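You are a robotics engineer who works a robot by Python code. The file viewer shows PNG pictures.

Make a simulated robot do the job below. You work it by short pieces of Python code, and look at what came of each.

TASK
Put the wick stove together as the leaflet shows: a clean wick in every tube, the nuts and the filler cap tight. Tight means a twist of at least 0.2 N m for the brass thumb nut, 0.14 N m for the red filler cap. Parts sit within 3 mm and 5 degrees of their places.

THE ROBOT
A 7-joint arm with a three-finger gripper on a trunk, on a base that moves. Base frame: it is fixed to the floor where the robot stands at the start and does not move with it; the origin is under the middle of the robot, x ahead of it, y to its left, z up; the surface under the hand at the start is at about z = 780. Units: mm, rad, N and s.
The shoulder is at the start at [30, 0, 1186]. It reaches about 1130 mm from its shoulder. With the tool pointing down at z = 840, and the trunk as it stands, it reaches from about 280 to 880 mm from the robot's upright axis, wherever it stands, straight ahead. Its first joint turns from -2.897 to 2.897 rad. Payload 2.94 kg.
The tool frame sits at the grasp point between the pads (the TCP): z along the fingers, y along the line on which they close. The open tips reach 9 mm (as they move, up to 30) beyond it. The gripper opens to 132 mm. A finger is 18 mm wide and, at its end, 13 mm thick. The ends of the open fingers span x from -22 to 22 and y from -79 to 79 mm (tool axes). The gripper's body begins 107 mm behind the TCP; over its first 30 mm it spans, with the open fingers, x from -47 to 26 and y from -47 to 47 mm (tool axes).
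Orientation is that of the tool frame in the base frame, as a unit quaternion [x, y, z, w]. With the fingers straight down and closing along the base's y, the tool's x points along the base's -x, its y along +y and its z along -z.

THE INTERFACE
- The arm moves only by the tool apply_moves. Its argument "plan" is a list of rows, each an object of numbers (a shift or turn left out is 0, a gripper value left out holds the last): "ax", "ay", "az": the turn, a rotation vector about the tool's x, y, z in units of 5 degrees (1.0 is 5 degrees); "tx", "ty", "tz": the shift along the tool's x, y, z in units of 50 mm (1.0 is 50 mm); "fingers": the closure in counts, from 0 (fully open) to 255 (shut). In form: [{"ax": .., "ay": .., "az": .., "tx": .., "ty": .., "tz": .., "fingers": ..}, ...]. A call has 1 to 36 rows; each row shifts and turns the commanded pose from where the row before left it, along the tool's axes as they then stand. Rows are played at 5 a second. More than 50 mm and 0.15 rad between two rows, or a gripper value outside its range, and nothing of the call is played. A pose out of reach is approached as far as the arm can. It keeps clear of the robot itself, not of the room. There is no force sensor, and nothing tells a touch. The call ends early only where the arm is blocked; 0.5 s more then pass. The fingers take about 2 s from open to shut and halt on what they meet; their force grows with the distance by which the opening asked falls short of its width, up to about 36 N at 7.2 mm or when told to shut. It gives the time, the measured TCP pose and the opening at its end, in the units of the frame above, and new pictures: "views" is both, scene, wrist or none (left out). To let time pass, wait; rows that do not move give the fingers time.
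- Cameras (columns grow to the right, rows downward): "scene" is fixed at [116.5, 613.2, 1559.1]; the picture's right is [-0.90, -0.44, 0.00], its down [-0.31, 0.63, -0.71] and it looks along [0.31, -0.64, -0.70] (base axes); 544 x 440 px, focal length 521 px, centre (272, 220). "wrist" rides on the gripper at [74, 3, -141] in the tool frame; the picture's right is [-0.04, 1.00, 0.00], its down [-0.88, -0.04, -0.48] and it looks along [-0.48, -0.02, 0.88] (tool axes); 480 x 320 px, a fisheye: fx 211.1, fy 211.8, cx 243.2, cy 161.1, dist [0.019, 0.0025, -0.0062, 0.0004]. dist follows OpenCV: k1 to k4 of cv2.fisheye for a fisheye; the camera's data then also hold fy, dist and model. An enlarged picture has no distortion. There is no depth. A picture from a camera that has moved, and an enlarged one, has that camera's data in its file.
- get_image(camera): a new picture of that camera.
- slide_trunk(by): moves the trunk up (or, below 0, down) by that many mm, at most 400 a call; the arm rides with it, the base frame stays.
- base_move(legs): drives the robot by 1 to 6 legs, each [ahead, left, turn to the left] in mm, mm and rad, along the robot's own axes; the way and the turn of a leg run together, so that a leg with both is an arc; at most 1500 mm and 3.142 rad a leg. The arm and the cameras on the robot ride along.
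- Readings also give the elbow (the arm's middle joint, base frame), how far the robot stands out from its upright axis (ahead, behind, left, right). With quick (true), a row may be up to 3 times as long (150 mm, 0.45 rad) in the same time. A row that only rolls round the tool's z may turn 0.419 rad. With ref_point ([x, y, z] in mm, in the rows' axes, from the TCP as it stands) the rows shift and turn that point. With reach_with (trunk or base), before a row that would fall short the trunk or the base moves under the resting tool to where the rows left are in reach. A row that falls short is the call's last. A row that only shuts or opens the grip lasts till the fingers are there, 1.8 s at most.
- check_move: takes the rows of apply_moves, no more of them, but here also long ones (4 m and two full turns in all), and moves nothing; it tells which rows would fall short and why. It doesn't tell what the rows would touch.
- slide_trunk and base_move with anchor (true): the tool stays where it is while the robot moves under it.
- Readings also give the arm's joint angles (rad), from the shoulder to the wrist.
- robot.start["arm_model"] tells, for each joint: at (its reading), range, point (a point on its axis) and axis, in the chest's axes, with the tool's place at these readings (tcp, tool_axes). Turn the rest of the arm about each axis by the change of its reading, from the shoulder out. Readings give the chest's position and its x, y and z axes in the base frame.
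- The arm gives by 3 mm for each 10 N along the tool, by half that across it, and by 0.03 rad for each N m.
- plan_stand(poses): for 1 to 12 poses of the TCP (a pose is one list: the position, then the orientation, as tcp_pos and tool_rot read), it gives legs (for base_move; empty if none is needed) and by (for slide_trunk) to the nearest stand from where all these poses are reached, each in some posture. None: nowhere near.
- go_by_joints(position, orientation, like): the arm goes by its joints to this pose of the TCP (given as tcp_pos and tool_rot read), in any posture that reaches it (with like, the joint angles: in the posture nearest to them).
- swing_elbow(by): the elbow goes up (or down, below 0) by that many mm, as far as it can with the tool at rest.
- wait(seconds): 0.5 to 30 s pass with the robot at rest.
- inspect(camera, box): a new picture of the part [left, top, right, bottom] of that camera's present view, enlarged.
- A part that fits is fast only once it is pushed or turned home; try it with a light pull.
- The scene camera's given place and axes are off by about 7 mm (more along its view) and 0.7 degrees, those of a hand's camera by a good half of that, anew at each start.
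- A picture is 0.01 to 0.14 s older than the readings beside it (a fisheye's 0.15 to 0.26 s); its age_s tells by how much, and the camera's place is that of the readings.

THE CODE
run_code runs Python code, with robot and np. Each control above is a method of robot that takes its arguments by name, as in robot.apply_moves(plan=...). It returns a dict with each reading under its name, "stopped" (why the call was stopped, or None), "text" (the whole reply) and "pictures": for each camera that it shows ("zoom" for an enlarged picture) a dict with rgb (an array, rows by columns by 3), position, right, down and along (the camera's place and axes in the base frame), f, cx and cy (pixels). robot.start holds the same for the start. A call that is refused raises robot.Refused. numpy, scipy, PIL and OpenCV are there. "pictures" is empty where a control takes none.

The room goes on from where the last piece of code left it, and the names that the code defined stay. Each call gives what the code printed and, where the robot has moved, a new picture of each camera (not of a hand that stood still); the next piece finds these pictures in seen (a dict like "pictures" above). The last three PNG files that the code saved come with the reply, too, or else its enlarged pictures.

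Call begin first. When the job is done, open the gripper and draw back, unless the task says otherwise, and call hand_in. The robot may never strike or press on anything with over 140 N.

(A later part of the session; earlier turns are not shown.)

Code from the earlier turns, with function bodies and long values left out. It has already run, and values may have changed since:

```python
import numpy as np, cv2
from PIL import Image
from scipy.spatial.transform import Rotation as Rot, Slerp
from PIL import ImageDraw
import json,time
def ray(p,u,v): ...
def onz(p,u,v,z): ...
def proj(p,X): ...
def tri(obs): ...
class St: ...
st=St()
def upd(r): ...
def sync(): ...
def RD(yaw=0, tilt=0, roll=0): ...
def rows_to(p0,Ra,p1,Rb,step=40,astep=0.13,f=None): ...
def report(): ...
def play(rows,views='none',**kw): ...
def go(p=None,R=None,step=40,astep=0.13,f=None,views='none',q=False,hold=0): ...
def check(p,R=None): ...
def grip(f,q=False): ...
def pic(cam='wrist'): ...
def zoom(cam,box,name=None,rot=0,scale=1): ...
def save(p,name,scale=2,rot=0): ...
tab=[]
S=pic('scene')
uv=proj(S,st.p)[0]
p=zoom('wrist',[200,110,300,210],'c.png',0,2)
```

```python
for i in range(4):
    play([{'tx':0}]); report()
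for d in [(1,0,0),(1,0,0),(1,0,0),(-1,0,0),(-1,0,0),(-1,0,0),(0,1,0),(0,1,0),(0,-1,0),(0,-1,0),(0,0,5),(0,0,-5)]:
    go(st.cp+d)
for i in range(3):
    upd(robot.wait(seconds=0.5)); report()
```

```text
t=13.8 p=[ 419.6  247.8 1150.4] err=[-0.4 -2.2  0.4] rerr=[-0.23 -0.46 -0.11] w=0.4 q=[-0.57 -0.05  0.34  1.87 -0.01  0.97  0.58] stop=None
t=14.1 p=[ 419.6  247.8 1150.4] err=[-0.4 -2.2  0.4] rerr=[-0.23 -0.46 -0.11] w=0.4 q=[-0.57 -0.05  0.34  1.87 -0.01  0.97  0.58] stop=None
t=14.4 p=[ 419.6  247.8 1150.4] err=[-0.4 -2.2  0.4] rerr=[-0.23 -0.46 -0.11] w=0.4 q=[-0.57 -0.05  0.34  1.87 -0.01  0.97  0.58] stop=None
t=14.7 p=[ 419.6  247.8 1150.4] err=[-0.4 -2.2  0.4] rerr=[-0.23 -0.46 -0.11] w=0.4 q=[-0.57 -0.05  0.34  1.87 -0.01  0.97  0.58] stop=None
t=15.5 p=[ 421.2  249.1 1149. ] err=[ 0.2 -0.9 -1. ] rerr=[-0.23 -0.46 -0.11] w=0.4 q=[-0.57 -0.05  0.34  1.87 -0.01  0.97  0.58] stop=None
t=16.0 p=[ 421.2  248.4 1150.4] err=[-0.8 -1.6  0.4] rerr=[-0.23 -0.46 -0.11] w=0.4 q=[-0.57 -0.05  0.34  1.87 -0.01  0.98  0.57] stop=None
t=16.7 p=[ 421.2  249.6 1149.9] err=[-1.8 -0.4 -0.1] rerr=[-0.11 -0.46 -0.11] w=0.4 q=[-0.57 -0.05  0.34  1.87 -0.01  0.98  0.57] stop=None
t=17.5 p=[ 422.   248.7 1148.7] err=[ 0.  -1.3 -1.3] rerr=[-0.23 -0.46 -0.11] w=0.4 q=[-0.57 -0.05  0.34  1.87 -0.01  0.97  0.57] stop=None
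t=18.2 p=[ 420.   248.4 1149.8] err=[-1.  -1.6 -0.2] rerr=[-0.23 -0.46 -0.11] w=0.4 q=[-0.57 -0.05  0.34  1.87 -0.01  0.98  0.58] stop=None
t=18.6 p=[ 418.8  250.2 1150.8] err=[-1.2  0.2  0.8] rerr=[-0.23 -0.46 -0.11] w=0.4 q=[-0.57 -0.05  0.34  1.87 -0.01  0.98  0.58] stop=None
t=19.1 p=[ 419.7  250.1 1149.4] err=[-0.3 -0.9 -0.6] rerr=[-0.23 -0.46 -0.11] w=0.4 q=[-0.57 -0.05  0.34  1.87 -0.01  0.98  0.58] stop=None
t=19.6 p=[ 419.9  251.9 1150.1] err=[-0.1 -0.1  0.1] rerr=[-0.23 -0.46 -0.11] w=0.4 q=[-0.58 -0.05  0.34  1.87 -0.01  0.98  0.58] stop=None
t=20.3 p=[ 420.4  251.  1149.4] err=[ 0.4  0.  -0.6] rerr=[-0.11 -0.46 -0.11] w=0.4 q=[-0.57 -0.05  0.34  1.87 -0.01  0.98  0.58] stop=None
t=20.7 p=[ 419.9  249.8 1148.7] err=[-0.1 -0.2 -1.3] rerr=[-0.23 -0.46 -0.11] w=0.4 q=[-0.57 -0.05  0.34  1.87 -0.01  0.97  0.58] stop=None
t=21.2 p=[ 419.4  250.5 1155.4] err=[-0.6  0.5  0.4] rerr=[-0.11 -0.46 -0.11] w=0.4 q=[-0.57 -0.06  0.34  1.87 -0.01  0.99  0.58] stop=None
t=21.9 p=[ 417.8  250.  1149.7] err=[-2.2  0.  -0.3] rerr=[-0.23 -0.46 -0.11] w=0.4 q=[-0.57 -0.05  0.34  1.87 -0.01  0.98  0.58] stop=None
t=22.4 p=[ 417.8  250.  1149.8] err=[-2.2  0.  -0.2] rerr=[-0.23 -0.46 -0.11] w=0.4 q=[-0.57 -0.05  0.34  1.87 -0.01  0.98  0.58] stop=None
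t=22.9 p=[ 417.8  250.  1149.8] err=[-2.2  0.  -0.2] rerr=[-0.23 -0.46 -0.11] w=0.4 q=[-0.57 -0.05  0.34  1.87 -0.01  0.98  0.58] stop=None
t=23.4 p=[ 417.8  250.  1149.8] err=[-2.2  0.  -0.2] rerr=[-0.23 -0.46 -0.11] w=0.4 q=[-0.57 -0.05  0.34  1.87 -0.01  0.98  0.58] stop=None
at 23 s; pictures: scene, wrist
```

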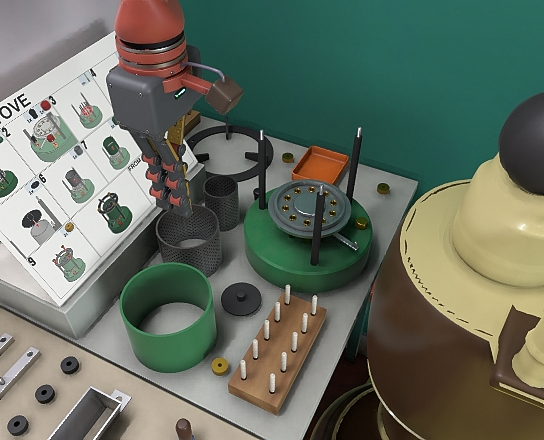

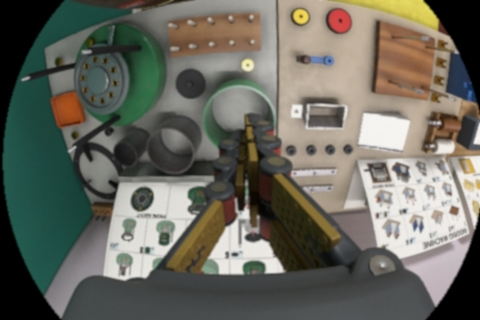

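```python
Rv=RD(35,0,-50)
print(Rv.as_matrix())
check([400,300,1200],Rv)
go([400,300,1200],Rv,f=240,hold=3)
S=pic('scene'); uv=proj(S,st.p)[0]; print(uv)
p=zoom('scene',[uv[0]-60,uv[1]-50,uv[0]+60,uv[1]+50],'b.png',0,2); PF1=p
print({a:b for a,b in p.items() if a!='rgb'})
p=zoom('wrist',[200,100,300,200],'c.png',0,2); PF2=p
print({a:b for a,b in p.items() if a!='rgb'})
```

```text
[[-0.82 -0.37 -0.44]
 [-0.57  0.53  0.63]
 [-0.    0.77 -0.64]]
every row is in reach
t=25.8 p=[ 398.5  298.8 1200.8] err=[-1.5 -1.2  0.8] rerr=[-0.14 -0.03 -0.06] w=7.7 q=[-0.26  0.06  0.4   1.77  0.82  1.38 -0.71] stop=None
[162.64 188.66]
{'position': array([ 116.5,  613.2, 1559.1]), 'right': array([-0.9 , -0.44,  0.  ]), 'down': array([-0.31,  0.63, -0.71]), 'along': array([ 0.31, -0.64, -0.7 ]), 'f': 2293.4, 'cx': 756.0, 'cy': 360.8, 'age_s': 0.041, 'tp': array([ 398.5,  298.8, 1200.8]), 'tR': Rotation.from_matrix(array([[-0.82, -0.37, -0.44],
                            [-0.57,  0.53,  0.63],
                            [ 0.  ,  0.76, -0.64]]))}
{'position': array([ 399.1,  170.3, 1293.5]), 'right': array([-0.33,  0.55,  0.76]), 'down': array([0.94, 0.19, 0.27]), 'along': array([ 0.01,  0.81, -0.58]), 'f': 967.0, 'cx': 206.1, 'cy': 294.9, 'age_s': 0.259, 'tp': array([ 398.5,  298.8, 1200.8]), 'tR': Rotation.from_matrix(array([[-0.82, -0.37, -0.44],
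                            [-0.57,  0.53,  0.63],
                            [ 0.  ,  0.76, -0.64]]))}
at 26 s; pictures: scene, wrist, b.png, c.png
```

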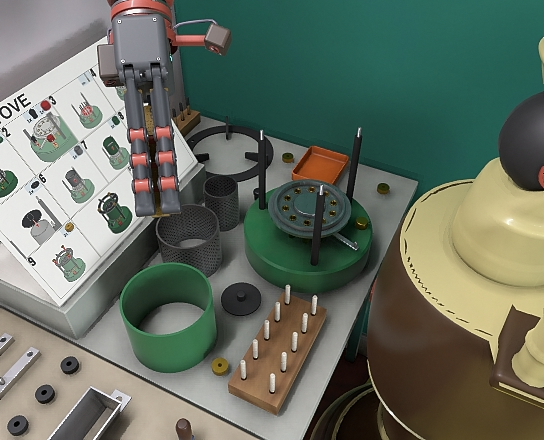

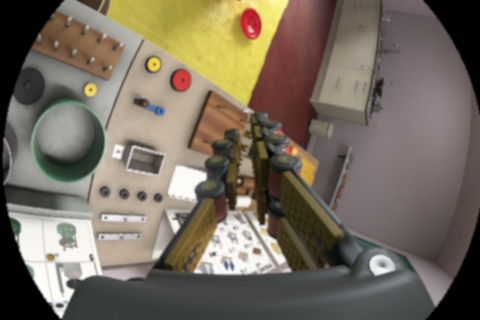

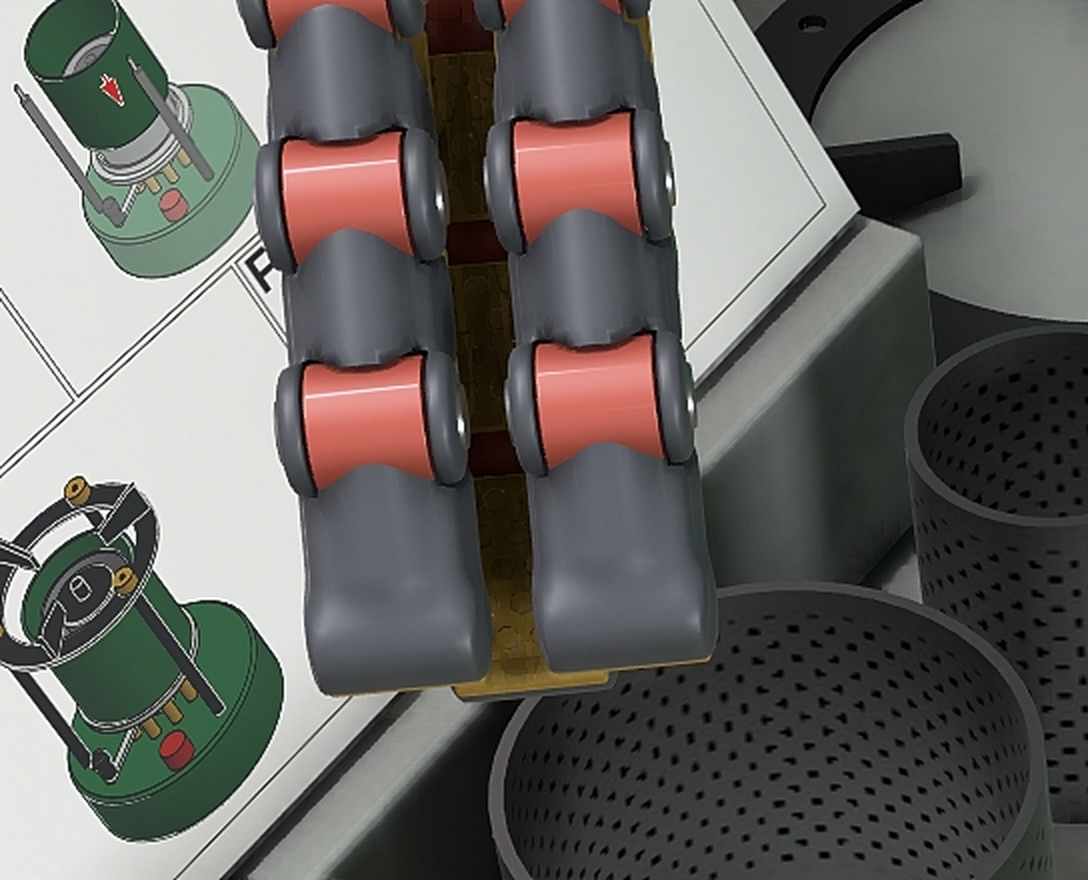

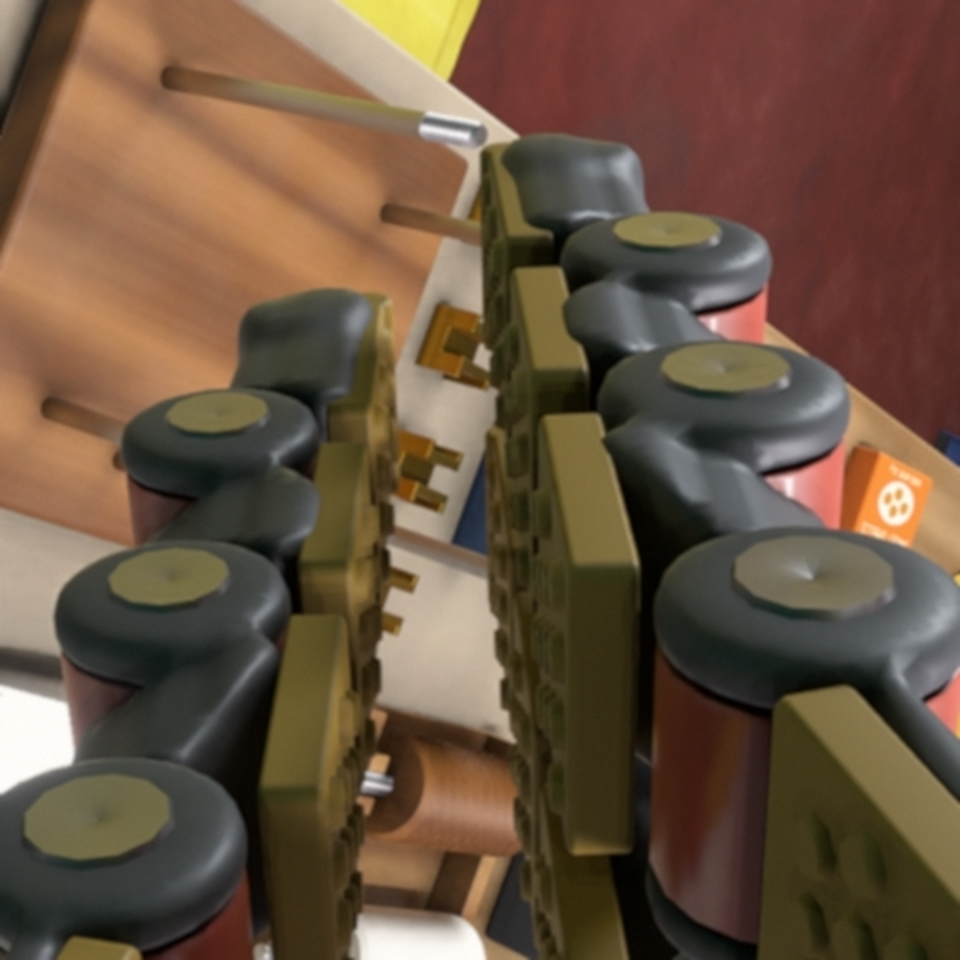

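```python
t0=time.time()
go([420,200,1160],RD(0,0),f=0,hold=2)
def zat(cam,X,half,name=None,scale=2,rot=0):
    P=pic(cam); u,v=proj(P,X)[0]
    H,W=P['rgb'].shape[:2]
    hx=half; hy=half if cam=='wrist' else half*440/544
    u=np.clip(u,hx,W-hx); v=np.clip(v,hy,H-hy)
    p=zoom(cam,[round(u-hx),round(v-hy),round(u+hx),round(v+hy)],name,rot,scale)
    p['cp']=st.cp.copy();p['cR']=st.cR
    return p
for P,R in [([400,-45,1120],RD(0,0)),([330,-45,1120],RD(0,0)),([360,-45,1120],RD(60,0)),([360,-45,1120],RD(-60,0))]:
    check(P,R)
go([420,-45,1130],RD(0,0),hold=2)
p=zat('wrist',[358,-47,905],60,'a.png'); print(time.time()-t0)
```

```text
t=28.1 p=[ 419.5  199.6 1159.6] err=[-0.5 -0.4 -0.4] rerr=[-0.23 -0.11 -0.23] w=131.8 q=[-0.48 -0.12  0.35  1.92 -0.01  0.99  0.48] stop=None
every row is in reach
every row is in reach
every row is in reach
every row is in reach
t=30.1 p=[ 419.2  -46.7 1130. ] err=[-0.8 -1.7  0. ] rerr=[ 0.   -0.11 -0.11] w=131.8 q=[ 0.12 -0.2   0.4   2.04  0.    0.91 -0.12] stop=None
6.219705820083618
at 30 s; pictures: scene, wrist, a.png
```

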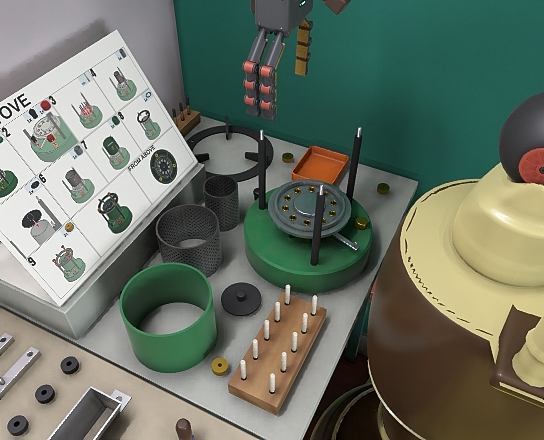

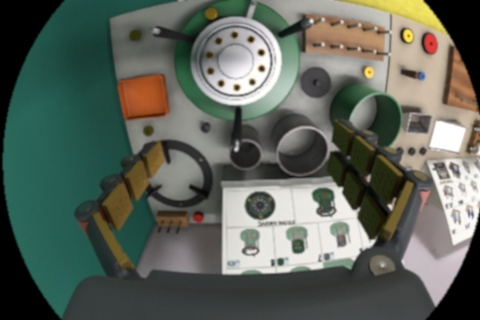

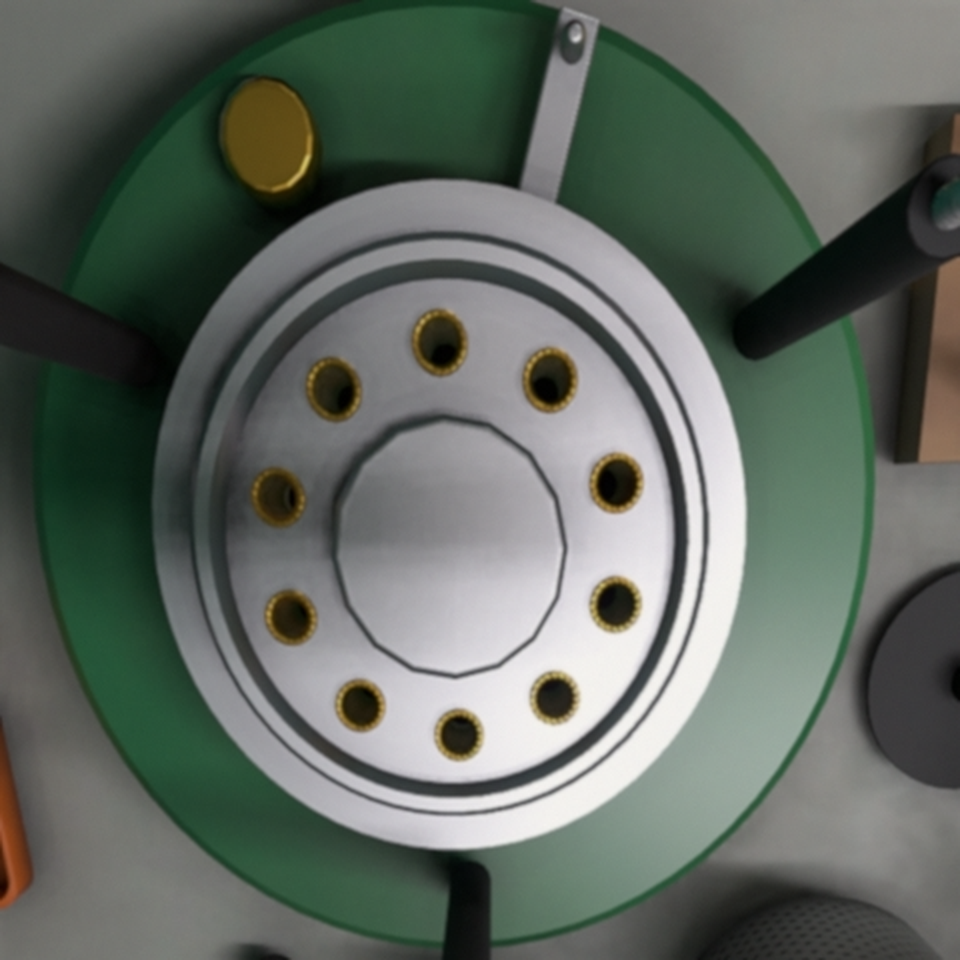

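```python
C0=np.array([358,-47,905.])
CAL=[]
def calview():
    d=dict(ring=zat('wrist',C0,45),wide=zoom('wrist',[110,10,370,270]),full=pic('wrist'),cp=st.cp.copy(),cR=st.cR,tp=st.p.copy(),tR=st.R,q=st.q.copy(),r=st.r)
    CAL.append(d); return d
calview()
views=[([340,-45,1100],RD(0,0)),([360,-45,1220],RD(0,0)),([380,-100,1110],RD(0,0)),([380,30,1110],RD(0,0)),([360,-20,1100],RD(45,0)),([360,-20,1100],RD(90,0)),([360,-20,1200],RD(90,0)),([350,-30,1100],RD(135,0)),([400,-45,1110],RD(30,20)),([360,-70,1100],RD(-45,0)),([360,-70,1100],RD(-90,0)),([340,-60,1110],RD(-135,0)),([420,-60,1150],RD(-30,20)),([350,-45,1130],RD(0,0,15)),([350,-45,1130],RD(0,0,-15))]
for P,R in views:
    go(P,R,hold=3); calview()
ims=[cv2.resize(d['ring']['rgb'],(300,300)) for d in CAL]
Image.fromarray(np.vstack([np.hstack(ims[i*4:i*4+4]) for i in range(4)])).save('a.png')
```

```text
t=32.1 p=[ 339.4  -44.9 1099.3] err=[-0.6  0.1 -0.7] rerr=[-0.11 -0.11 -0.11] w=131.8 q=[ 0.15 -0.36  0.44  2.24 -0.    0.82 -0.14] stop=None
t=33.6 p=[ 358.4  -46.  1219.9] err=[-1.6 -1.  -0.1] rerr=[-0.11 -0.11 -0.11] w=131.8 q=[ 0.14 -0.38  0.29  2.09 -0.    1.14 -0.13] stop=None
t=35.8 p=[ 379.3 -100.5 1110. ] err=[-0.7 -0.5  0. ] rerr=[-0.11 -0.11 -0.11] w=131.8 q=[ 0.28 -0.26  0.43  2.12 -0.    0.85 -0.28] stop=None
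t=37.3 p=[ 379.    29.4 1108.7] err=[-1.  -0.6 -1.3] rerr=[-0.23  0.   -0.11] w=131.8 q=[-0.09 -0.29  0.43  2.15 -0.01  0.85  0.09] stop=None
t=40.0 p=[ 358.6  -20.4 1099.4] err=[-1.4 -0.4 -0.6] rerr=[-0.27 -0.24 -0.08] w=131.8 q=[ 0.06 -0.33  0.45  2.2  -0.    0.82 -0.84] stop=None
t=42.1 p=[ 358.4  -20.2 1099.6] err=[-1.6 -0.2 -0.4] rerr=[-0.   -0.32  0.08] w=131.8 q=[ 0.07 -0.33  0.45  2.2   0.    0.82 -1.64] stop=None
t=43.4 p=[ 358.5  -21.1 1200.3] err=[-1.5 -1.1  0.3] rerr=[-0.   -0.32  0.  ] w=131.8 q=[ 0.07 -0.39  0.32  2.12  0.    1.09 -1.64] stop=None
t=45.5 p=[ 348.4  -30.7 1100.6] err=[-1.6 -0.7  0.6] rerr=[0.09 0.21 0.18] w=131.8 q=[ 0.1  -0.35  0.45  2.21  0.    0.83 -2.46] stop=None
t=49.9 p=[ 399.2  -45.4 1110.3] err=[-0.8 -0.4  0.3] rerr=[-0.11 -0.13 -0.09] w=131.8 q=[ 0.   -0.07  0.45  1.91 -0.19  1.16 -0.42] stop=None
t=53.0 p=[ 358.5  -72.2 1100.8] err=[-1.5 -2.2  0.8] rerr=[-0.21  0.09  0.08] w=131.8 q=[ 0.21 -0.34  0.5   2.15 -0.    0.83  0.57] stop=None
t=55.0 p=[ 358.8  -71.1 1099.4] err=[-1.2 -1.1 -0.6] rerr=[0.08 0.08 0.32] w=131.8 q=[ 0.21 -0.34  0.5   2.15  0.    0.83  1.35] stop=None
t=57.7 p=[ 337.3  -60.4 1109.7] err=[-2.7 -0.4 -0.3] rerr=[-0.06 -0.15  0.28] w=131.8 q=[ 0.2  -0.4   0.49  2.2  -0.    0.85  2.16] stop=None
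t=62.1 p=[ 419.1  -60.  1148.7] err=[-0.9  0.  -1.3] rerr=[ 0.22 -0.16  0.08] w=131.8 q=[ 0.23 -0.03  0.42  1.79  0.11  1.29  0.25] stop=None
t=64.6 p=[ 348.1  -46.1 1130.1] err=[-1.9 -1.1  0.1] rerr=[0.18 0.01 0.11] w=131.8 q=[-0.07 -0.41  0.5   2.16 -0.32  0.94  0.26] stop=None
t=66.4 p=[ 348.6  -46.5 1130.5] err=[-1.4 -1.5  0.5] rerr=[0.17 0.   0.  ] w=131.8 q=[ 0.35 -0.36  0.48  2.12  0.29  1.   -0.53] stop=None
at 66 s; pictures: scene, wrist, a.png
```

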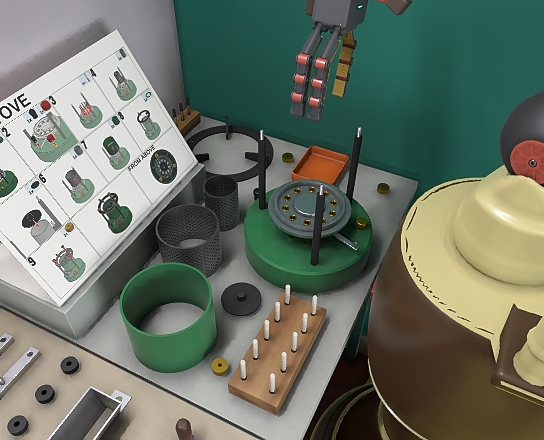

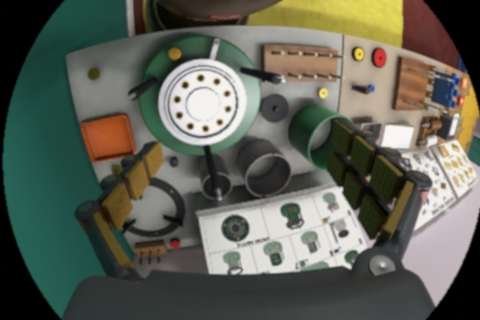

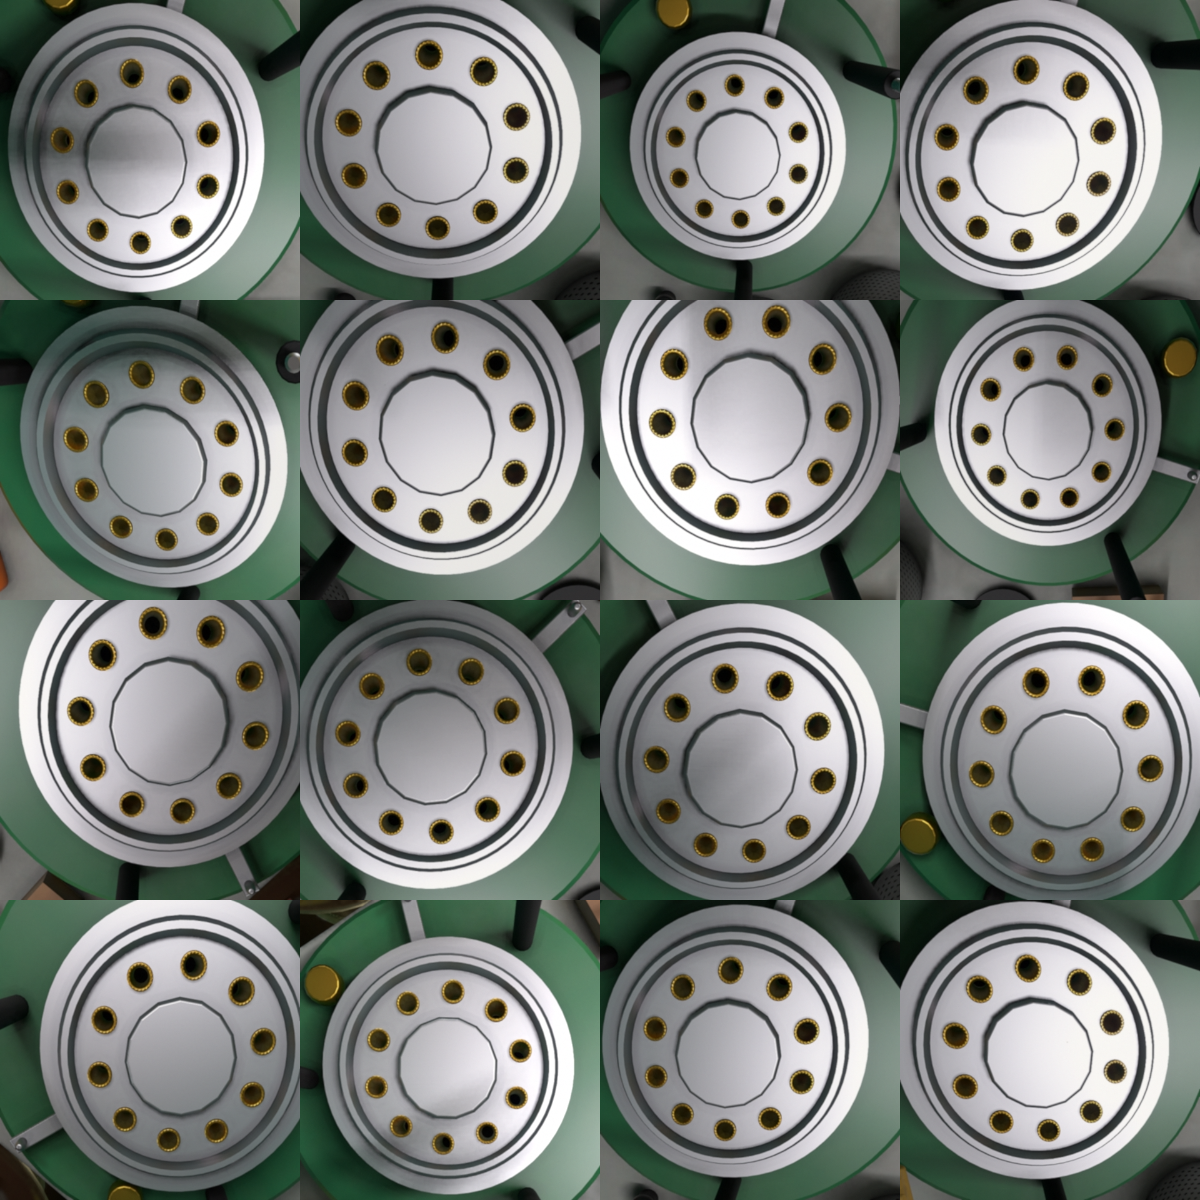

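```python
from scipy.optimize import least_squares
from scipy import ndimage as ndi
def rect(p,c,z,half,res=0.1):
    n=int(2*half/res); xs=(np.arange(n)-n/2+0.5)*res
    # image: up=+x, left=+y
    X=c[0]-xs[:,None]+0*xs[None,:]; Y=c[1]-xs[None,:]+0*xs[:,None]
    uv=proj(p,np.stack([X.ravel(),Y.ravel(),np.full(X.size,z)],1)).reshape(n,n,2).astype(np.float32)
    im=cv2.remap(p['rgb'],uv[...,0]-0.5,uv[...,1]-0.5,cv2.INTER_CUBIC)
    f=lambda col,row:np.array([c[0]-(row-n/2+0.5)*res,c[1]-(col-n/2+0.5)*res,z])
    return im,f
def tubes(p,c=C0,z=905):
    im,f=rect(p,c,z,58,0.15); a=im.astype(float)
    s=(a[...,0]-a[...,2])/(a[...,0]+a[...,2]+30)
    s=ndi.gaussian_filter(s,1.5)
    m=ndi.binary_fill_holes(ndi.binary_closing(s>0.12,iterations=2))
    L,n=ndi.label(m);out=[]
    for i in range(1,n+1):
        mm=(L==i);A=mm.sum()*0.15**2
        if 70<A<140:
            cs=max(cv2.findContours(mm.astype(np.uint8),cv2.RETR_EXTERNAL,cv2.CHAIN_APPROX_NONE)[0],key=len)
            (cx,cy),(d1,d2),_=cv2.fitEllipse(cs)
            if abs(d1-d2)*0.15<1.2: out.append((f(cx,cy),(d1+d2)/2*0.15))
    return out
for d in CAL:
    o=tubes(d['ring']); d['o']=o
    P=np.array([x[0] for x in o]); print(len(o),P.mean(0),np.linalg.norm(P-P.mean(0),axis=1).mean().round(2),np.mean([x[1] for x in o]).round(2))
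# nominal camera in tool
Ms=[];ts=[]
for d in CAL:
    p=d['ring'];Rc=np.stack([p['right'],p['down'],p['along']],1)
    Ms.append((d['tR'].inv()*Rot.from_matrix(Rc)));ts.append(d['tR'].inv().apply(p['position']-d['tp']))
RcN=Rot.concatenate(Ms).mean();tcN=np.mean(ts,0);print(RcN.as_matrix().T.round(4).tolist(),tcN,np.std(ts,0),np.degrees([(m*RcN.inv()).magnitude() for m in Ms]))
```

```text
code12:26: RuntimeWarning: Mean of empty slice.
  P=np.array([x[0] for x in o]); print(len(o),P.mean(0),np.linalg.norm(P-P.mean(0),axis=1).mean().round(2),np.mean([x[1] for x in o]).round(2))
numpy/_core/_methods.py:144: RuntimeWarning: invalid value encountered in scalar divide
  ret = ret.dtype.type(ret / rcount)
Traceback (most recent call last):
  File "code12", line 26, in <module>
    P=np.array([x[0] for x in o]); print(len(o),P.mean(0),np.linalg.norm(P-P.mean(0),axis=1).mean().round(2),np.mean([x[1] for x in o]).round(2))
                                                          ~~~~~~~~~~~~~~^^^^^^^^^^^^^^^^^^^^
numpy.exceptions.AxisError: axis 1 is out of bounds for array of dimension 1
at 66 s; pictures: none, as the robot has not moved
```

```python
im,f=rect(CAL[0]['ring'],C0,905,58,0.15); a=im.astype(float)
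s=(a[...,0]-a[...,2])/(a[...,0]+a[...,2]+30);s=ndi.gaussian_filter(s,1.5)
m=ndi.binary_fill_holes(ndi.binary_closing(s>0.12,iterations=2))
L,n=ndi.label(m);print([(L==i).sum()*0.15**2 for i in range(1,n+1)])
Image.fromarray(np.hstack([im,np.repeat((m*255).astype(np.uint8)[...,None],3,2)])).save('a.png')
```

```text
[np.float64(144.92249999999999), np.float64(142.2225), np.float64(146.7), np.float64(144.495), np.float64(147.825), np.float64(146.43), np.float64(151.92), np.float64(147.8475), np.float64(150.6825), np.float64(149.535)]
at 66 s; pictures: a.png
```

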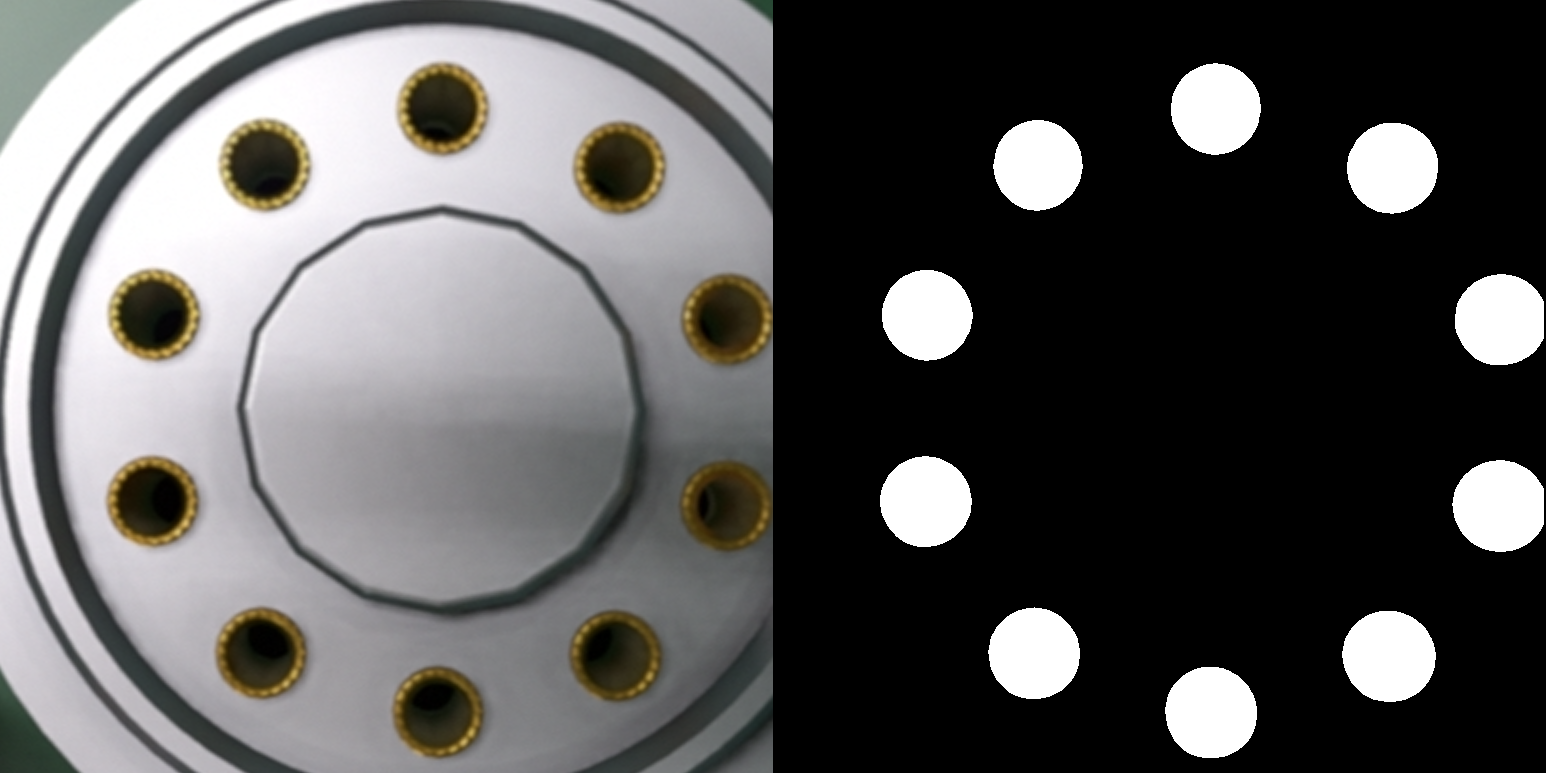

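```python
def tubes(p,c=C0,z=905):
    im,f=rect(p,c,z,70,0.15); a=im.astype(float)
    s=(a[...,0]-a[...,2])/(a[...,0]+a[...,2]+30)
    s=ndi.gaussian_filter(s,1.5)
    m=ndi.binary_fill_holes(ndi.binary_closing(s>0.12,iterations=2))
    L,n=ndi.label(m);out=[]
    for i in range(1,n+1):
        mm=(L==i);A=mm.sum()*0.15**2
        if 110<A<180:
            cs=max(cv2.findContours(mm.astype(np.uint8),cv2.RETR_EXTERNAL,cv2.CHAIN_APPROX_NONE)[0],key=len)
            (cx,cy),(d1,d2),_=cv2.fitEllipse(cs)
            if abs(d1-d2)*0.15<1.0: out.append((f(cx,cy),(d1+d2)/2*0.15))
    return out
for d in CAL:
    o=tubes(d['ring']); d['o']=o
    P=np.array([x[0] for x in o]); print(len(o),P.mean(0),np.linalg.norm(P-P.mean(0),axis=1).mean().round(2),np.mean([x[1] for x in o]).round(2))
Ms=[];ts=[]
for d in CAL:
    p=d['ring'];Rc=np.stack([p['right'],p['down'],p['along']],1)
    Ms.append((d['tR'].inv()*Rot.from_matrix(Rc)));ts.append(d['tR'].inv().apply(p['position']-d['tp']))
RcN=Rot.concatenate(Ms).mean();tcN=np.mean(ts,0);print(RcN.as_matrix().T.round(4).tolist(),tcN,np.std(ts,0),np.degrees([(m*RcN.inv()).magnitude() for m in Ms]))
def camR(p): return Rot.from_matrix(np.stack([p['right'],p['down'],p['along']],1))
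for d in CAL:
    P=np.array([x[0] for x in d['o']]);c=P.mean(0)
    d['k']=np.round(np.degrees(np.arctan2(P[:,1]-c[1],P[:,0]-c[0]))/36).astype(int)%10
    d['uv']=proj(d['ring'],P)
def pose_of(d,mode):
    if mode=='cmd': return d['cp'],d['cR']
    if mode=='tcp': return d['tp'],d['tR']
    R=camR(d['ring'])*RcN.inv()
    if mode=='cam': return d['ring']['position']-R.apply(tcN),R
    if mode=='cmdp_camR': return d['cp'],R
def mk(p,tp,tR,tc,Rc):
    q=dict(p);M=(tR*Rc).as_matrix();q['position']=tp+tR.apply(tc);q['right'],q['down'],q['along']=M.T;return q
def ringpts(x):
    a=x[4]+np.radians(36)*np.arange(10)
    return np.stack([x[0]+x[3]*np.cos(a),x[1]+x[3]*np.sin(a),np.full(10,x[2])],1)
for mode in ['cmd','tcp','cam','cmdp_camR']:
    def res(x,split=False):
        Rc=RcN*Rot.from_rotvec(x[3:6]);P=ringpts(x[6:]);o=[]
        for d in CAL:
            q=mk(d['ring'],*pose_of(d,mode),tcN+x[:3],Rc)
            o.append(np.array([onz(q,*uv,x[8])[:2] for uv in d['uv']])-P[d['k'],:2])
        return o if split else np.concatenate(o).ravel()
    s=least_squares(res,np.r_[np.zeros(6),358,-52,905,45,0],x_scale=[1,1,1,.003,.003,.003,1,1,1,1,.01])
    print(mode,'rms',np.sqrt(np.mean(s.fun**2)).round(3),s.x[:3],np.degrees(s.x[3:6]),s.x[6:10],np.degrees(s.x[10]))
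    print(np.array([o.mean(0) for o in res(s.x,True)]).T)
```

```text
10 [354.36 -55.1  905.  ] 45.27 13.58
10 [352.23 -55.94 905.  ] 44.87 13.51
10 [351.9  -55.24 905.  ] 45.37 13.47
10 [354.19 -55.49 905.  ] 45.39 13.47
10 [353.44 -53.51 905.  ] 44.91 13.61
10 [353.54 -62.95 905.  ] 45.07 13.45
10 [357.81 -67.79 905.  ] 45.12 13.5
10 [357.56 -67.52 905.  ] 45.43 13.49
9 [362.51 -62.82 905.  ] 45.01 13.73
10 [356.82 -57.95 905.  ] 45.62 13.75
10 [357.54 -50.78 905.  ] 45.11 13.59
10 [366.81 -51.07 905.  ] 45.21 13.66
10 [371.41 -56.96 905.  ] 45.06 13.63
10 [360.13 -53.25 905.  ] 45.8 13.8
10 [353.52 -54.62 905.  ] 45.13 13.62
10 [351.89 -57.87 905.  ] 45.5 13.55
[[-0.0432, 0.9991, 0.0], [-0.8789, -0.0379, -0.4755], [-0.475, -0.0205, 0.8797]] [  74.28    3.33 -141.69] [0.65 0.89 0.75] [0.05 0.06 0.08 0.09 0.11 0.13 0.06 0.13 0.04 0.15 0.14 0.13 0.2  0.09 0.13 0.08]
cmd rms 0.586 [-6.44 -3.08  3.35] [-0.22  0.04 -0.68] [363.58 -58.72 893.89  46.27] 0.12006861311385064
[[-0.4  -0.13 -0.06  0.69  1.02 -0.35 -0.86 -1.03  0.65  0.11  0.17 -0.37  0.1  -0.6   0.61  0.51]
 [-0.93  0.27  0.02  0.08  1.02  0.24 -0.31 -0.28 -0.12  0.42  0.56  0.37  0.83 -0.97 -0.75 -0.47]]
tcp rms 0.633 [-3.44 -2.72  3.67] [-0.59 -0.03 -0.42] [362.41 -59.47 892.25  46.49] -0.10794378357104663
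[[-0.1   0.43  0.45  1.48  0.08 -0.49 -0.56 -0.2  -0.58  0.36 -0.31 -0.35 -0.26  0.13 -0.04 -0.11]
 [-1.18  0.84 -0.51  0.54  0.59 -0.64 -0.36 -0.56 -0.38  0.33 -1.22  0.84  0.97  1.   -0.2  -0.1 ]]
cam rms 0.622 [-4.47 -3.57  6.46] [-0.47  0.14 -0.56] [362.17 -59.64 891.52  46.21] 0.08728480286135987
[[ 0.01 -0.5  -0.74  0.03  0.57  0.75  0.04  0.07 -1.05  0.4  -1.29  0.68  0.8   0.46  0.27 -0.6 ]
 [-0.29 -0.33 -0.1   0.89  0.05 -0.78 -0.29  0.71  0.46  0.96  0.2   0.12 -0.53  0.4  -1.35 -0.06]]
cmdp_camR rms 0.414 [-6.58 -4.21  4.04] [-0.19  0.17 -0.4 ] [363.83 -58.7  893.04  46.29] -0.04759628493691094
[[-0.39 -0.16  0.03  0.84  0.81 -0.46 -0.02 -0.06 -0.65  0.57 -0.34 -0.93  0.47  0.05  0.21 -0.03]
 [-0.25 -0.09 -0.34  0.1   0.27 -0.56 -0.29 -0.15  0.    0.34  0.28  0.43 -0.16  0.28 -0.28  0.41]]
at 66 s; pictures: none, as the robot has not moved
```

```python
sift=cv2.SIFT_create(contrastThreshold=0.015)
x0=s.x.copy(); tc1=tcN+x0[:3]; Rc1=RcN*Rot.from_rotvec(x0[3:6])
# orthorectify each full fisheye picture on the table plane for matching
feats=[]
for d in CAL:
    tp,tR=pose_of(d,'cmdp_camR')
    F=[]
    for key in ['full','wide']:
        q=mk(d[key],tp,tR,tc1,Rc1)
        im,f=rect(q,[480,100],790,520,0.8)
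        g=cv2.cvtColor(im,cv2.COLOR_RGB2GRAY)
        kp,de=sift.detectAndCompute(g,None)
        X=np.array([f(*k.pt) for k in kp]); uv=proj(q,X); H,W=q['rgb'].shape[:2]
        ok=(uv[:,0]>8)&(uv[:,0]<W-8)&(uv[:,1]>8)&(uv[:,1]<H-8)&(np.array([k.size for k in kp])<14)
        dirs=(X-q['position']);dirs/=np.linalg.norm(dirs,axis=1)[:,None]
        dc=(tR*Rc1).inv().apply(dirs)
        if key=='full': ok&=(np.abs(uv[:,0]-240)>125)&(dc[:,2]>0.55)
        F.append((X[ok],dc[ok],de[ok]))
    feats.append([np.concatenate([a[i] for a in F]) for i in range(3)])
print([len(f[0]) for f in feats])
bf=cv2.BFMatcher()
par={}
def find(a):
    while par.setdefault(a,a)!=a: a=par[a]
    return a
poses=[pose_of(d,'cmdp_camR') for d in CAL]
for i in range(len(CAL)):
    for j in range(i+1,len(CAL)):
        for m,n in bf.knnMatch(feats[i][2],feats[j][2],k=2):
            if m.distance<0.65*n.distance:
                a,b=m.queryIdx,m.trainIdx
                if np.linalg.norm(feats[i][0][a]-feats[j][0][b])>40: continue
                oi=poses[i][0]+poses[i][1].apply(tc1);oj=poses[j][0]+poses[j][1].apply(tc1)
                di=(poses[i][1]*Rc1).apply(feats[i][1][a]);dj=(poses[j][1]*Rc1).apply(feats[j][1][b])
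                nn=np.cross(oj-oi,di);nn/=np.linalg.norm(nn)
                if abs(nn@dj)<0.012: par[find((i,a))]=find((j,b))
tr={}
for a in list(par): tr.setdefault(find(a),[]).append(a)
tr=[t for t in tr.values() if len(t)>=5 and len(set(a[0] for a in t))==len(t)]
print(len(tr),sum(map(len,tr)))
```

```text
[775, 771, 708, 702, 792, 958, 972, 982, 774, 615, 625, 694, 481, 842, 753, 769]
165 1200
at 66 s; pictures: none, as the robot has not moved
```

```python
from scipy.sparse import lil_matrix
obs=[(ti,i,feats[i][1][a]) for ti,t in enumerate(tr) for i,a in t]
oT=np.array([o[0] for o in obs]);oV=np.array([o[1] for o in obs]);oD=np.array([o[2] for o in obs])
rV=np.concatenate([[i]*len(d['k']) for i,d in enumerate(CAL)]);rK=np.concatenate([d['k'] for d in CAL])
rD=np.concatenate([np.c_[(d['uv']-[d['ring']['cx'],d['ring']['cy']])/d['ring']['f'],np.ones(len(d['k']))] for d in CAL]);rD/=np.linalg.norm(rD,axis=1)[:,None]
NV=len(CAL);NT=len(tr)
PP=np.array([p[0] for p in poses]);RR=Rot.concatenate([p[1] for p in poses])
def basis(D):
    a=np.cross(D,[0,1,0]);a/=np.linalg.norm(a,axis=1)[:,None];return a,np.cross(D,a)
oB=basis(oD);rB=basis(rD)
def cams(x):
    dv=x[11:11+6*NV].reshape(NV,6);R=Rot.from_rotvec(dv[:,3:])*RR
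    return PP+dv[:,:3]+R.apply(tcN+x[:3]),R*(RcN*Rot.from_rotvec(x[3:6])),dv
def trirays(O,D,T,n):
    M=np.eye(3)[None]-D[:,:,None]*D[:,None,:];A=np.zeros((n,3,3));b=np.zeros((n,3))
    np.add.at(A,T,M);np.add.at(b,T,np.einsum('nij,nj->ni',M,O));return np.linalg.solve(A+1e-9*np.eye(3),b[...,None])[...,0]
wt=np.ones(len(oT))
def resBA(x,full=False):
    O,R,dv=cams(x);M=R.as_matrix()
    X=trirays(O[oV],np.einsum('nij,nj->ni',M[oV],oD),oT,NT)
    v=np.einsum('nji,nj->ni',M[oV],X[oT]-O[oV]);v/=np.linalg.norm(v,axis=1)[:,None]
    r1=np.stack([(v*oB[0]).sum(1),(v*oB[1]).sum(1)],1)/0.0012
    v=np.einsum('nji,nj->ni',M[rV],ringpts(x[6:11])[rK]-O[rV]);v/=np.linalg.norm(v,axis=1)[:,None]
    r2=np.stack([(v*rB[0]).sum(1),(v*rB[1]).sum(1)],1)/0.0003
    if full: return r1,r2,dv,X
    return np.r_[(r1*wt[:,None]).ravel(),r2.ravel(),(dv[:,:3]/0.6).ravel(),(dv[:,3:]/0.001).ravel(),x[:3]/5,x[3:6]/0.008]
xx=np.r_[x0,np.zeros(6*NV)]
r1,r2,dv,X=resBA(xx,True)
for it in range(2):
    bad=np.zeros(NT,bool)
    for t in range(NT): bad[t]=np.sqrt((r1[oT==t]**2).mean())>(4 if it==0 else 1.3) or not 740<X[t,2]<1050
    wt=(~bad[oT])*1.0
    sb=least_squares(resBA,xx,x_scale=np.r_[[1,1,1,.003,.003,.003,1,1,1,1,.01],np.tile([1,1,1,.002,.002,.002],NV)],loss='soft_l1',max_nfev=25);xx=sb.x
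    r1,r2,dv,X=resBA(xx,True)
    print((~bad).sum(),np.sqrt((r1[wt>0]**2).mean()),np.sqrt((r2**2).mean()),xx[:3],np.degrees(xx[3:6]),xx[6:10],np.degrees(xx[10]))
print(np.c_[dv[:,:3],np.degrees(dv[:,3:])])
cov=np.linalg.inv(sb.jac.T@sb.jac);print(np.sqrt(np.diag(cov))[:11])
print('table z',np.percentile(X[~bad,2],[5,15,25,50,75]))
```

```text
157 1.0083911357069124 0.30249572973628375 [-7.27 -1.99  5.35] [-0.16 -0.2  -0.42] [363.84 -58.74 894.75  45.92] -0.16493391232945273
134 0.583035761351266 0.2966135783506499 [-7.17 -2.01  5.29] [-0.18 -0.19 -0.43] [363.83 -58.72 894.83  45.92] -0.15481315585591307
[[ 0.33 -1.74 -0.46  0.44  0.05  0.  ]
 [ 0.12  0.06  1.37 -0.   -0.02  0.01]
 [-0.35  0.54  0.79  0.07 -0.06  0.02]
 [-0.79  0.46 -0.83 -0.03 -0.01 -0.01]
 [-0.55 -0.24 -0.34 -0.19 -0.   -0.06]
 [ 0.26 -0.04  0.97  0.08 -0.08  0.03]
 [ 0.26  0.25 -0.57 -0.02  0.05  0.19]
 [-0.46 -0.02  0.66 -0.01 -0.03 -0.07]
 [ 0.51 -0.08 -0.78  0.   -0.02  0.19]
 [-0.24 -0.29 -0.38 -0.01  0.15 -0.05]
 [-0.08 -0.28  0.66  0.01 -0.12 -0.06]
 [ 0.92 -0.33  0.73 -0.01  0.01 -0.08]
 [-0.23  0.13  0.94  0.02  0.02  0.  ]
 [-0.1  -0.07 -1.24 -0.01  0.03 -0.02]
 [-0.06  0.35  0.05  0.01 -0.    0.06]
 [ 0.72  0.37 -1.31 -0.17  0.02  0.05]]
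[0.36 0.28 1.58 0.   0.   0.   0.25 0.23 1.48 0.22 0.  ]
table z [791.25 808.38 843.78 907.69 936.86]
at 66 s; pictures: none, as the robot has not moved
```

```python
tcC=tcN+xx[:3]; RcC=RcN*Rot.from_rotvec(xx[3:6])
def fixw(p,cp=None):
    R=camR(p)*RcN.inv()
    return mk(p,p.get('cp',st.cp) if cp is None else cp,R,tcC,RcC)
def intool(p): return mk(p,np.zeros(3),Rot.identity(),tcC,RcC)
def draw(p,pts=(),lines=(),scale=2,col=(255,0,0),name=None):
    im=Image.fromarray(p['rgb']);im=im.resize((int(im.width*scale),int(im.height*scale)),Image.LANCZOS);D=ImageDraw.Draw(im)
    for X in pts:
        u,v=proj(p,X)[0]*scale;D.line([u-7,v,u+7,v],fill=col);D.line([u,v-7,u,v+7],fill=col)
    for L in lines:
        D.line([tuple(a) for a in proj(p,L)*scale],fill=(0,255,255))
    if name: im.save(name)
    return im
go([420,150,1150],RD(0,0),hold=3)
h=st.w/2
pl=intool(zat('wrist',st.cp+st.cR.apply([0,-h,0]),30));pr=intool(zat('wrist',st.cp+st.cR.apply([13,h,0]),30))
def padl(x0,x1,y,z1,L=18): return np.array([[x0,y,z1],[x1,y,z1],[x1,y,z1-L],[x0,y,z1-L],[x0,y,z1]])
draw(pl,lines=[padl(-9,9,-h,9)],name='a.png');draw(pr,lines=[padl(4,22,h,9),padl(-22,-4,h,9)],name='b.png')
PL,PR=pl,pr
```

```text
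t=68.9 p=[ 417.6  149.4 1149.7] err=[-2.4 -0.6 -0.3] rerr=[-0.11 -0.11 -0.11] w=131.8 q=[-0.37 -0.19  0.43  1.94 -0.    0.97  0.37] stop=None
at 69 s; pictures: scene, wrist, a.png, b.png
```

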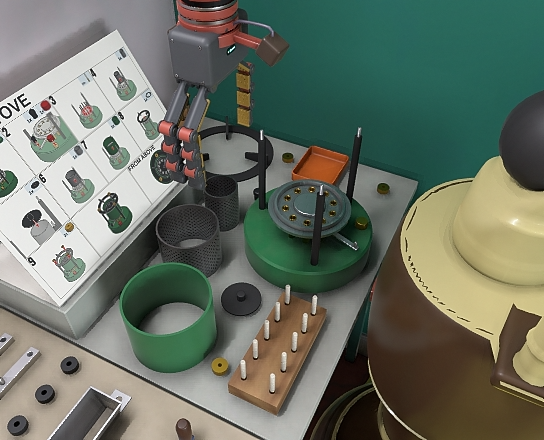

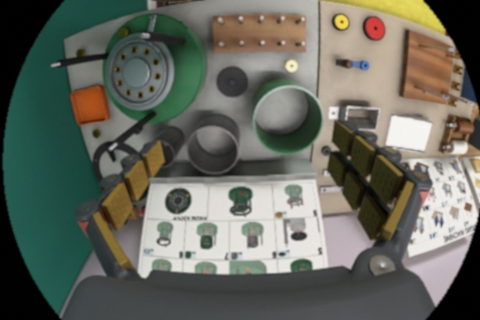

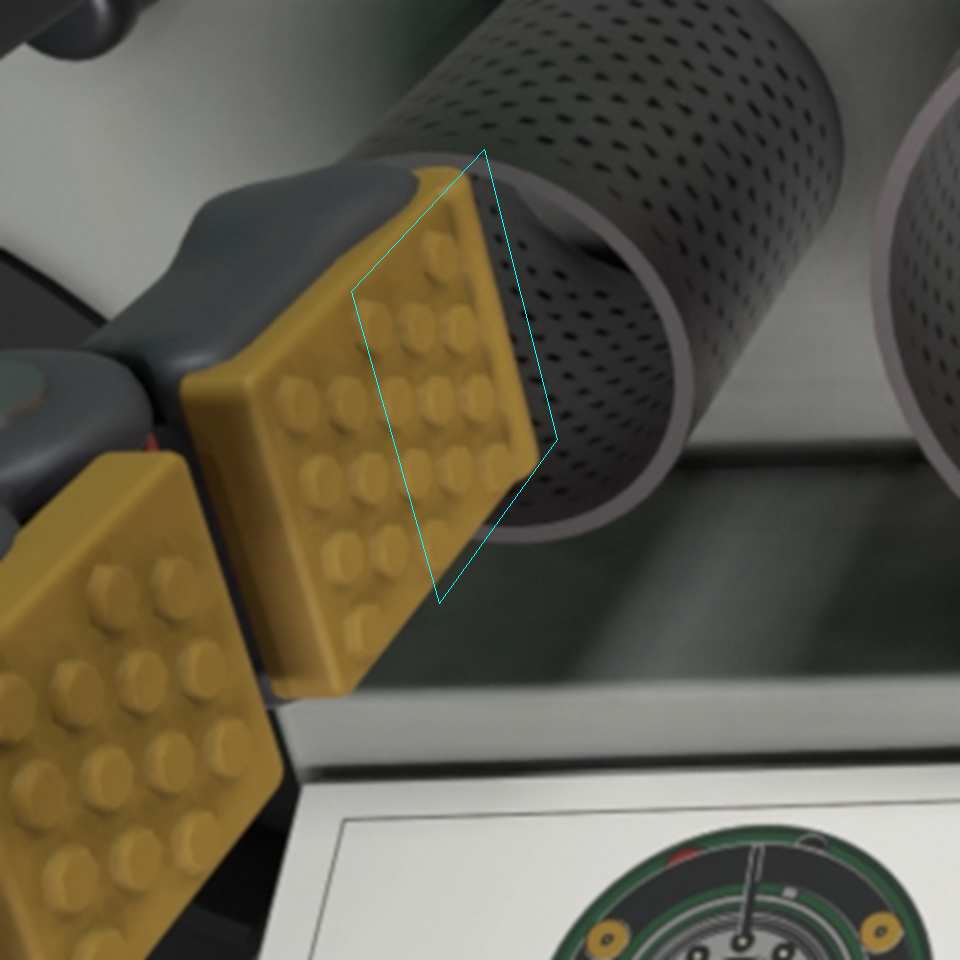

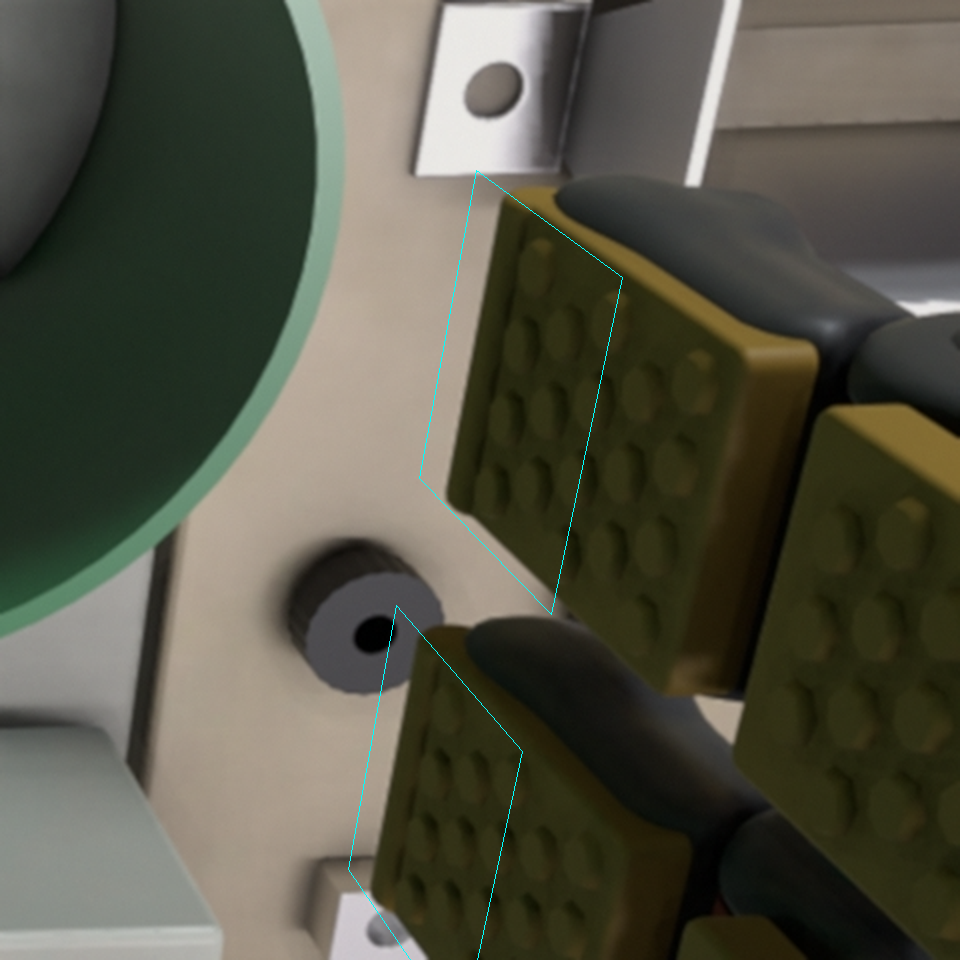

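```python
def onplane(p,u,v,ax,val):
    o,d=ray(p,u,v); return o+d*(val-o[ax])/d[ax]
q=intool(PF2)
print('w7.7 finger tip',onplane(q,484/2,146/2,0,22),'pad base',onplane(q,520/2,238/2,0,22),'thumb tip',onplane(q,389/2,297/2,0,9),'base',onplane(q,362/2,403/2,0,9))
print('open',onplane(PR,505/2,192/2,0,22),onplane(PR,745/2,355/2,0,22),onplane(PL,468/2,170/2,0,9),onplane(PL,250/2,378/2,0,9))
ims=[];FP={}
for f in [60,120,170,200]:
    grip(f,q=True);robot.wait(seconds=0.5);upd(robot.wait(seconds=0.5));h=st.w/2
    p=intool(zat('wrist',st.cp+st.cR.apply([13,h,10]),30));FP[f]=(p,st.w)
    L=[np.array([[22,h,z],[22,h+3,z]]) for z in (0,10,20,30)]+[np.array([[22,h,0],[22,h,30]])]
    ims.append(np.array(draw(p,lines=L,scale=1.25)));print(f,st.w)
Image.fromarray(np.vstack([np.hstack(ims[:2]),np.hstack(ims[2:])])).save('a.png')
```

```text
w7.7 finger tip [22.    4.59 24.17] pad base [22.    6.57 -0.31] thumb tip [ 9.   -3.97 24.05] base [ 9.   -5.64  0.67]
open [22.   65.84  4.99] [ 22.    66.61 -19.79] [  9.   -65.77   6.17] [  9.   -66.83 -18.31]
60 100.8
120 69.8
170 44.0
200 28.9
at 77 s; pictures: scene, wrist, a.png
```

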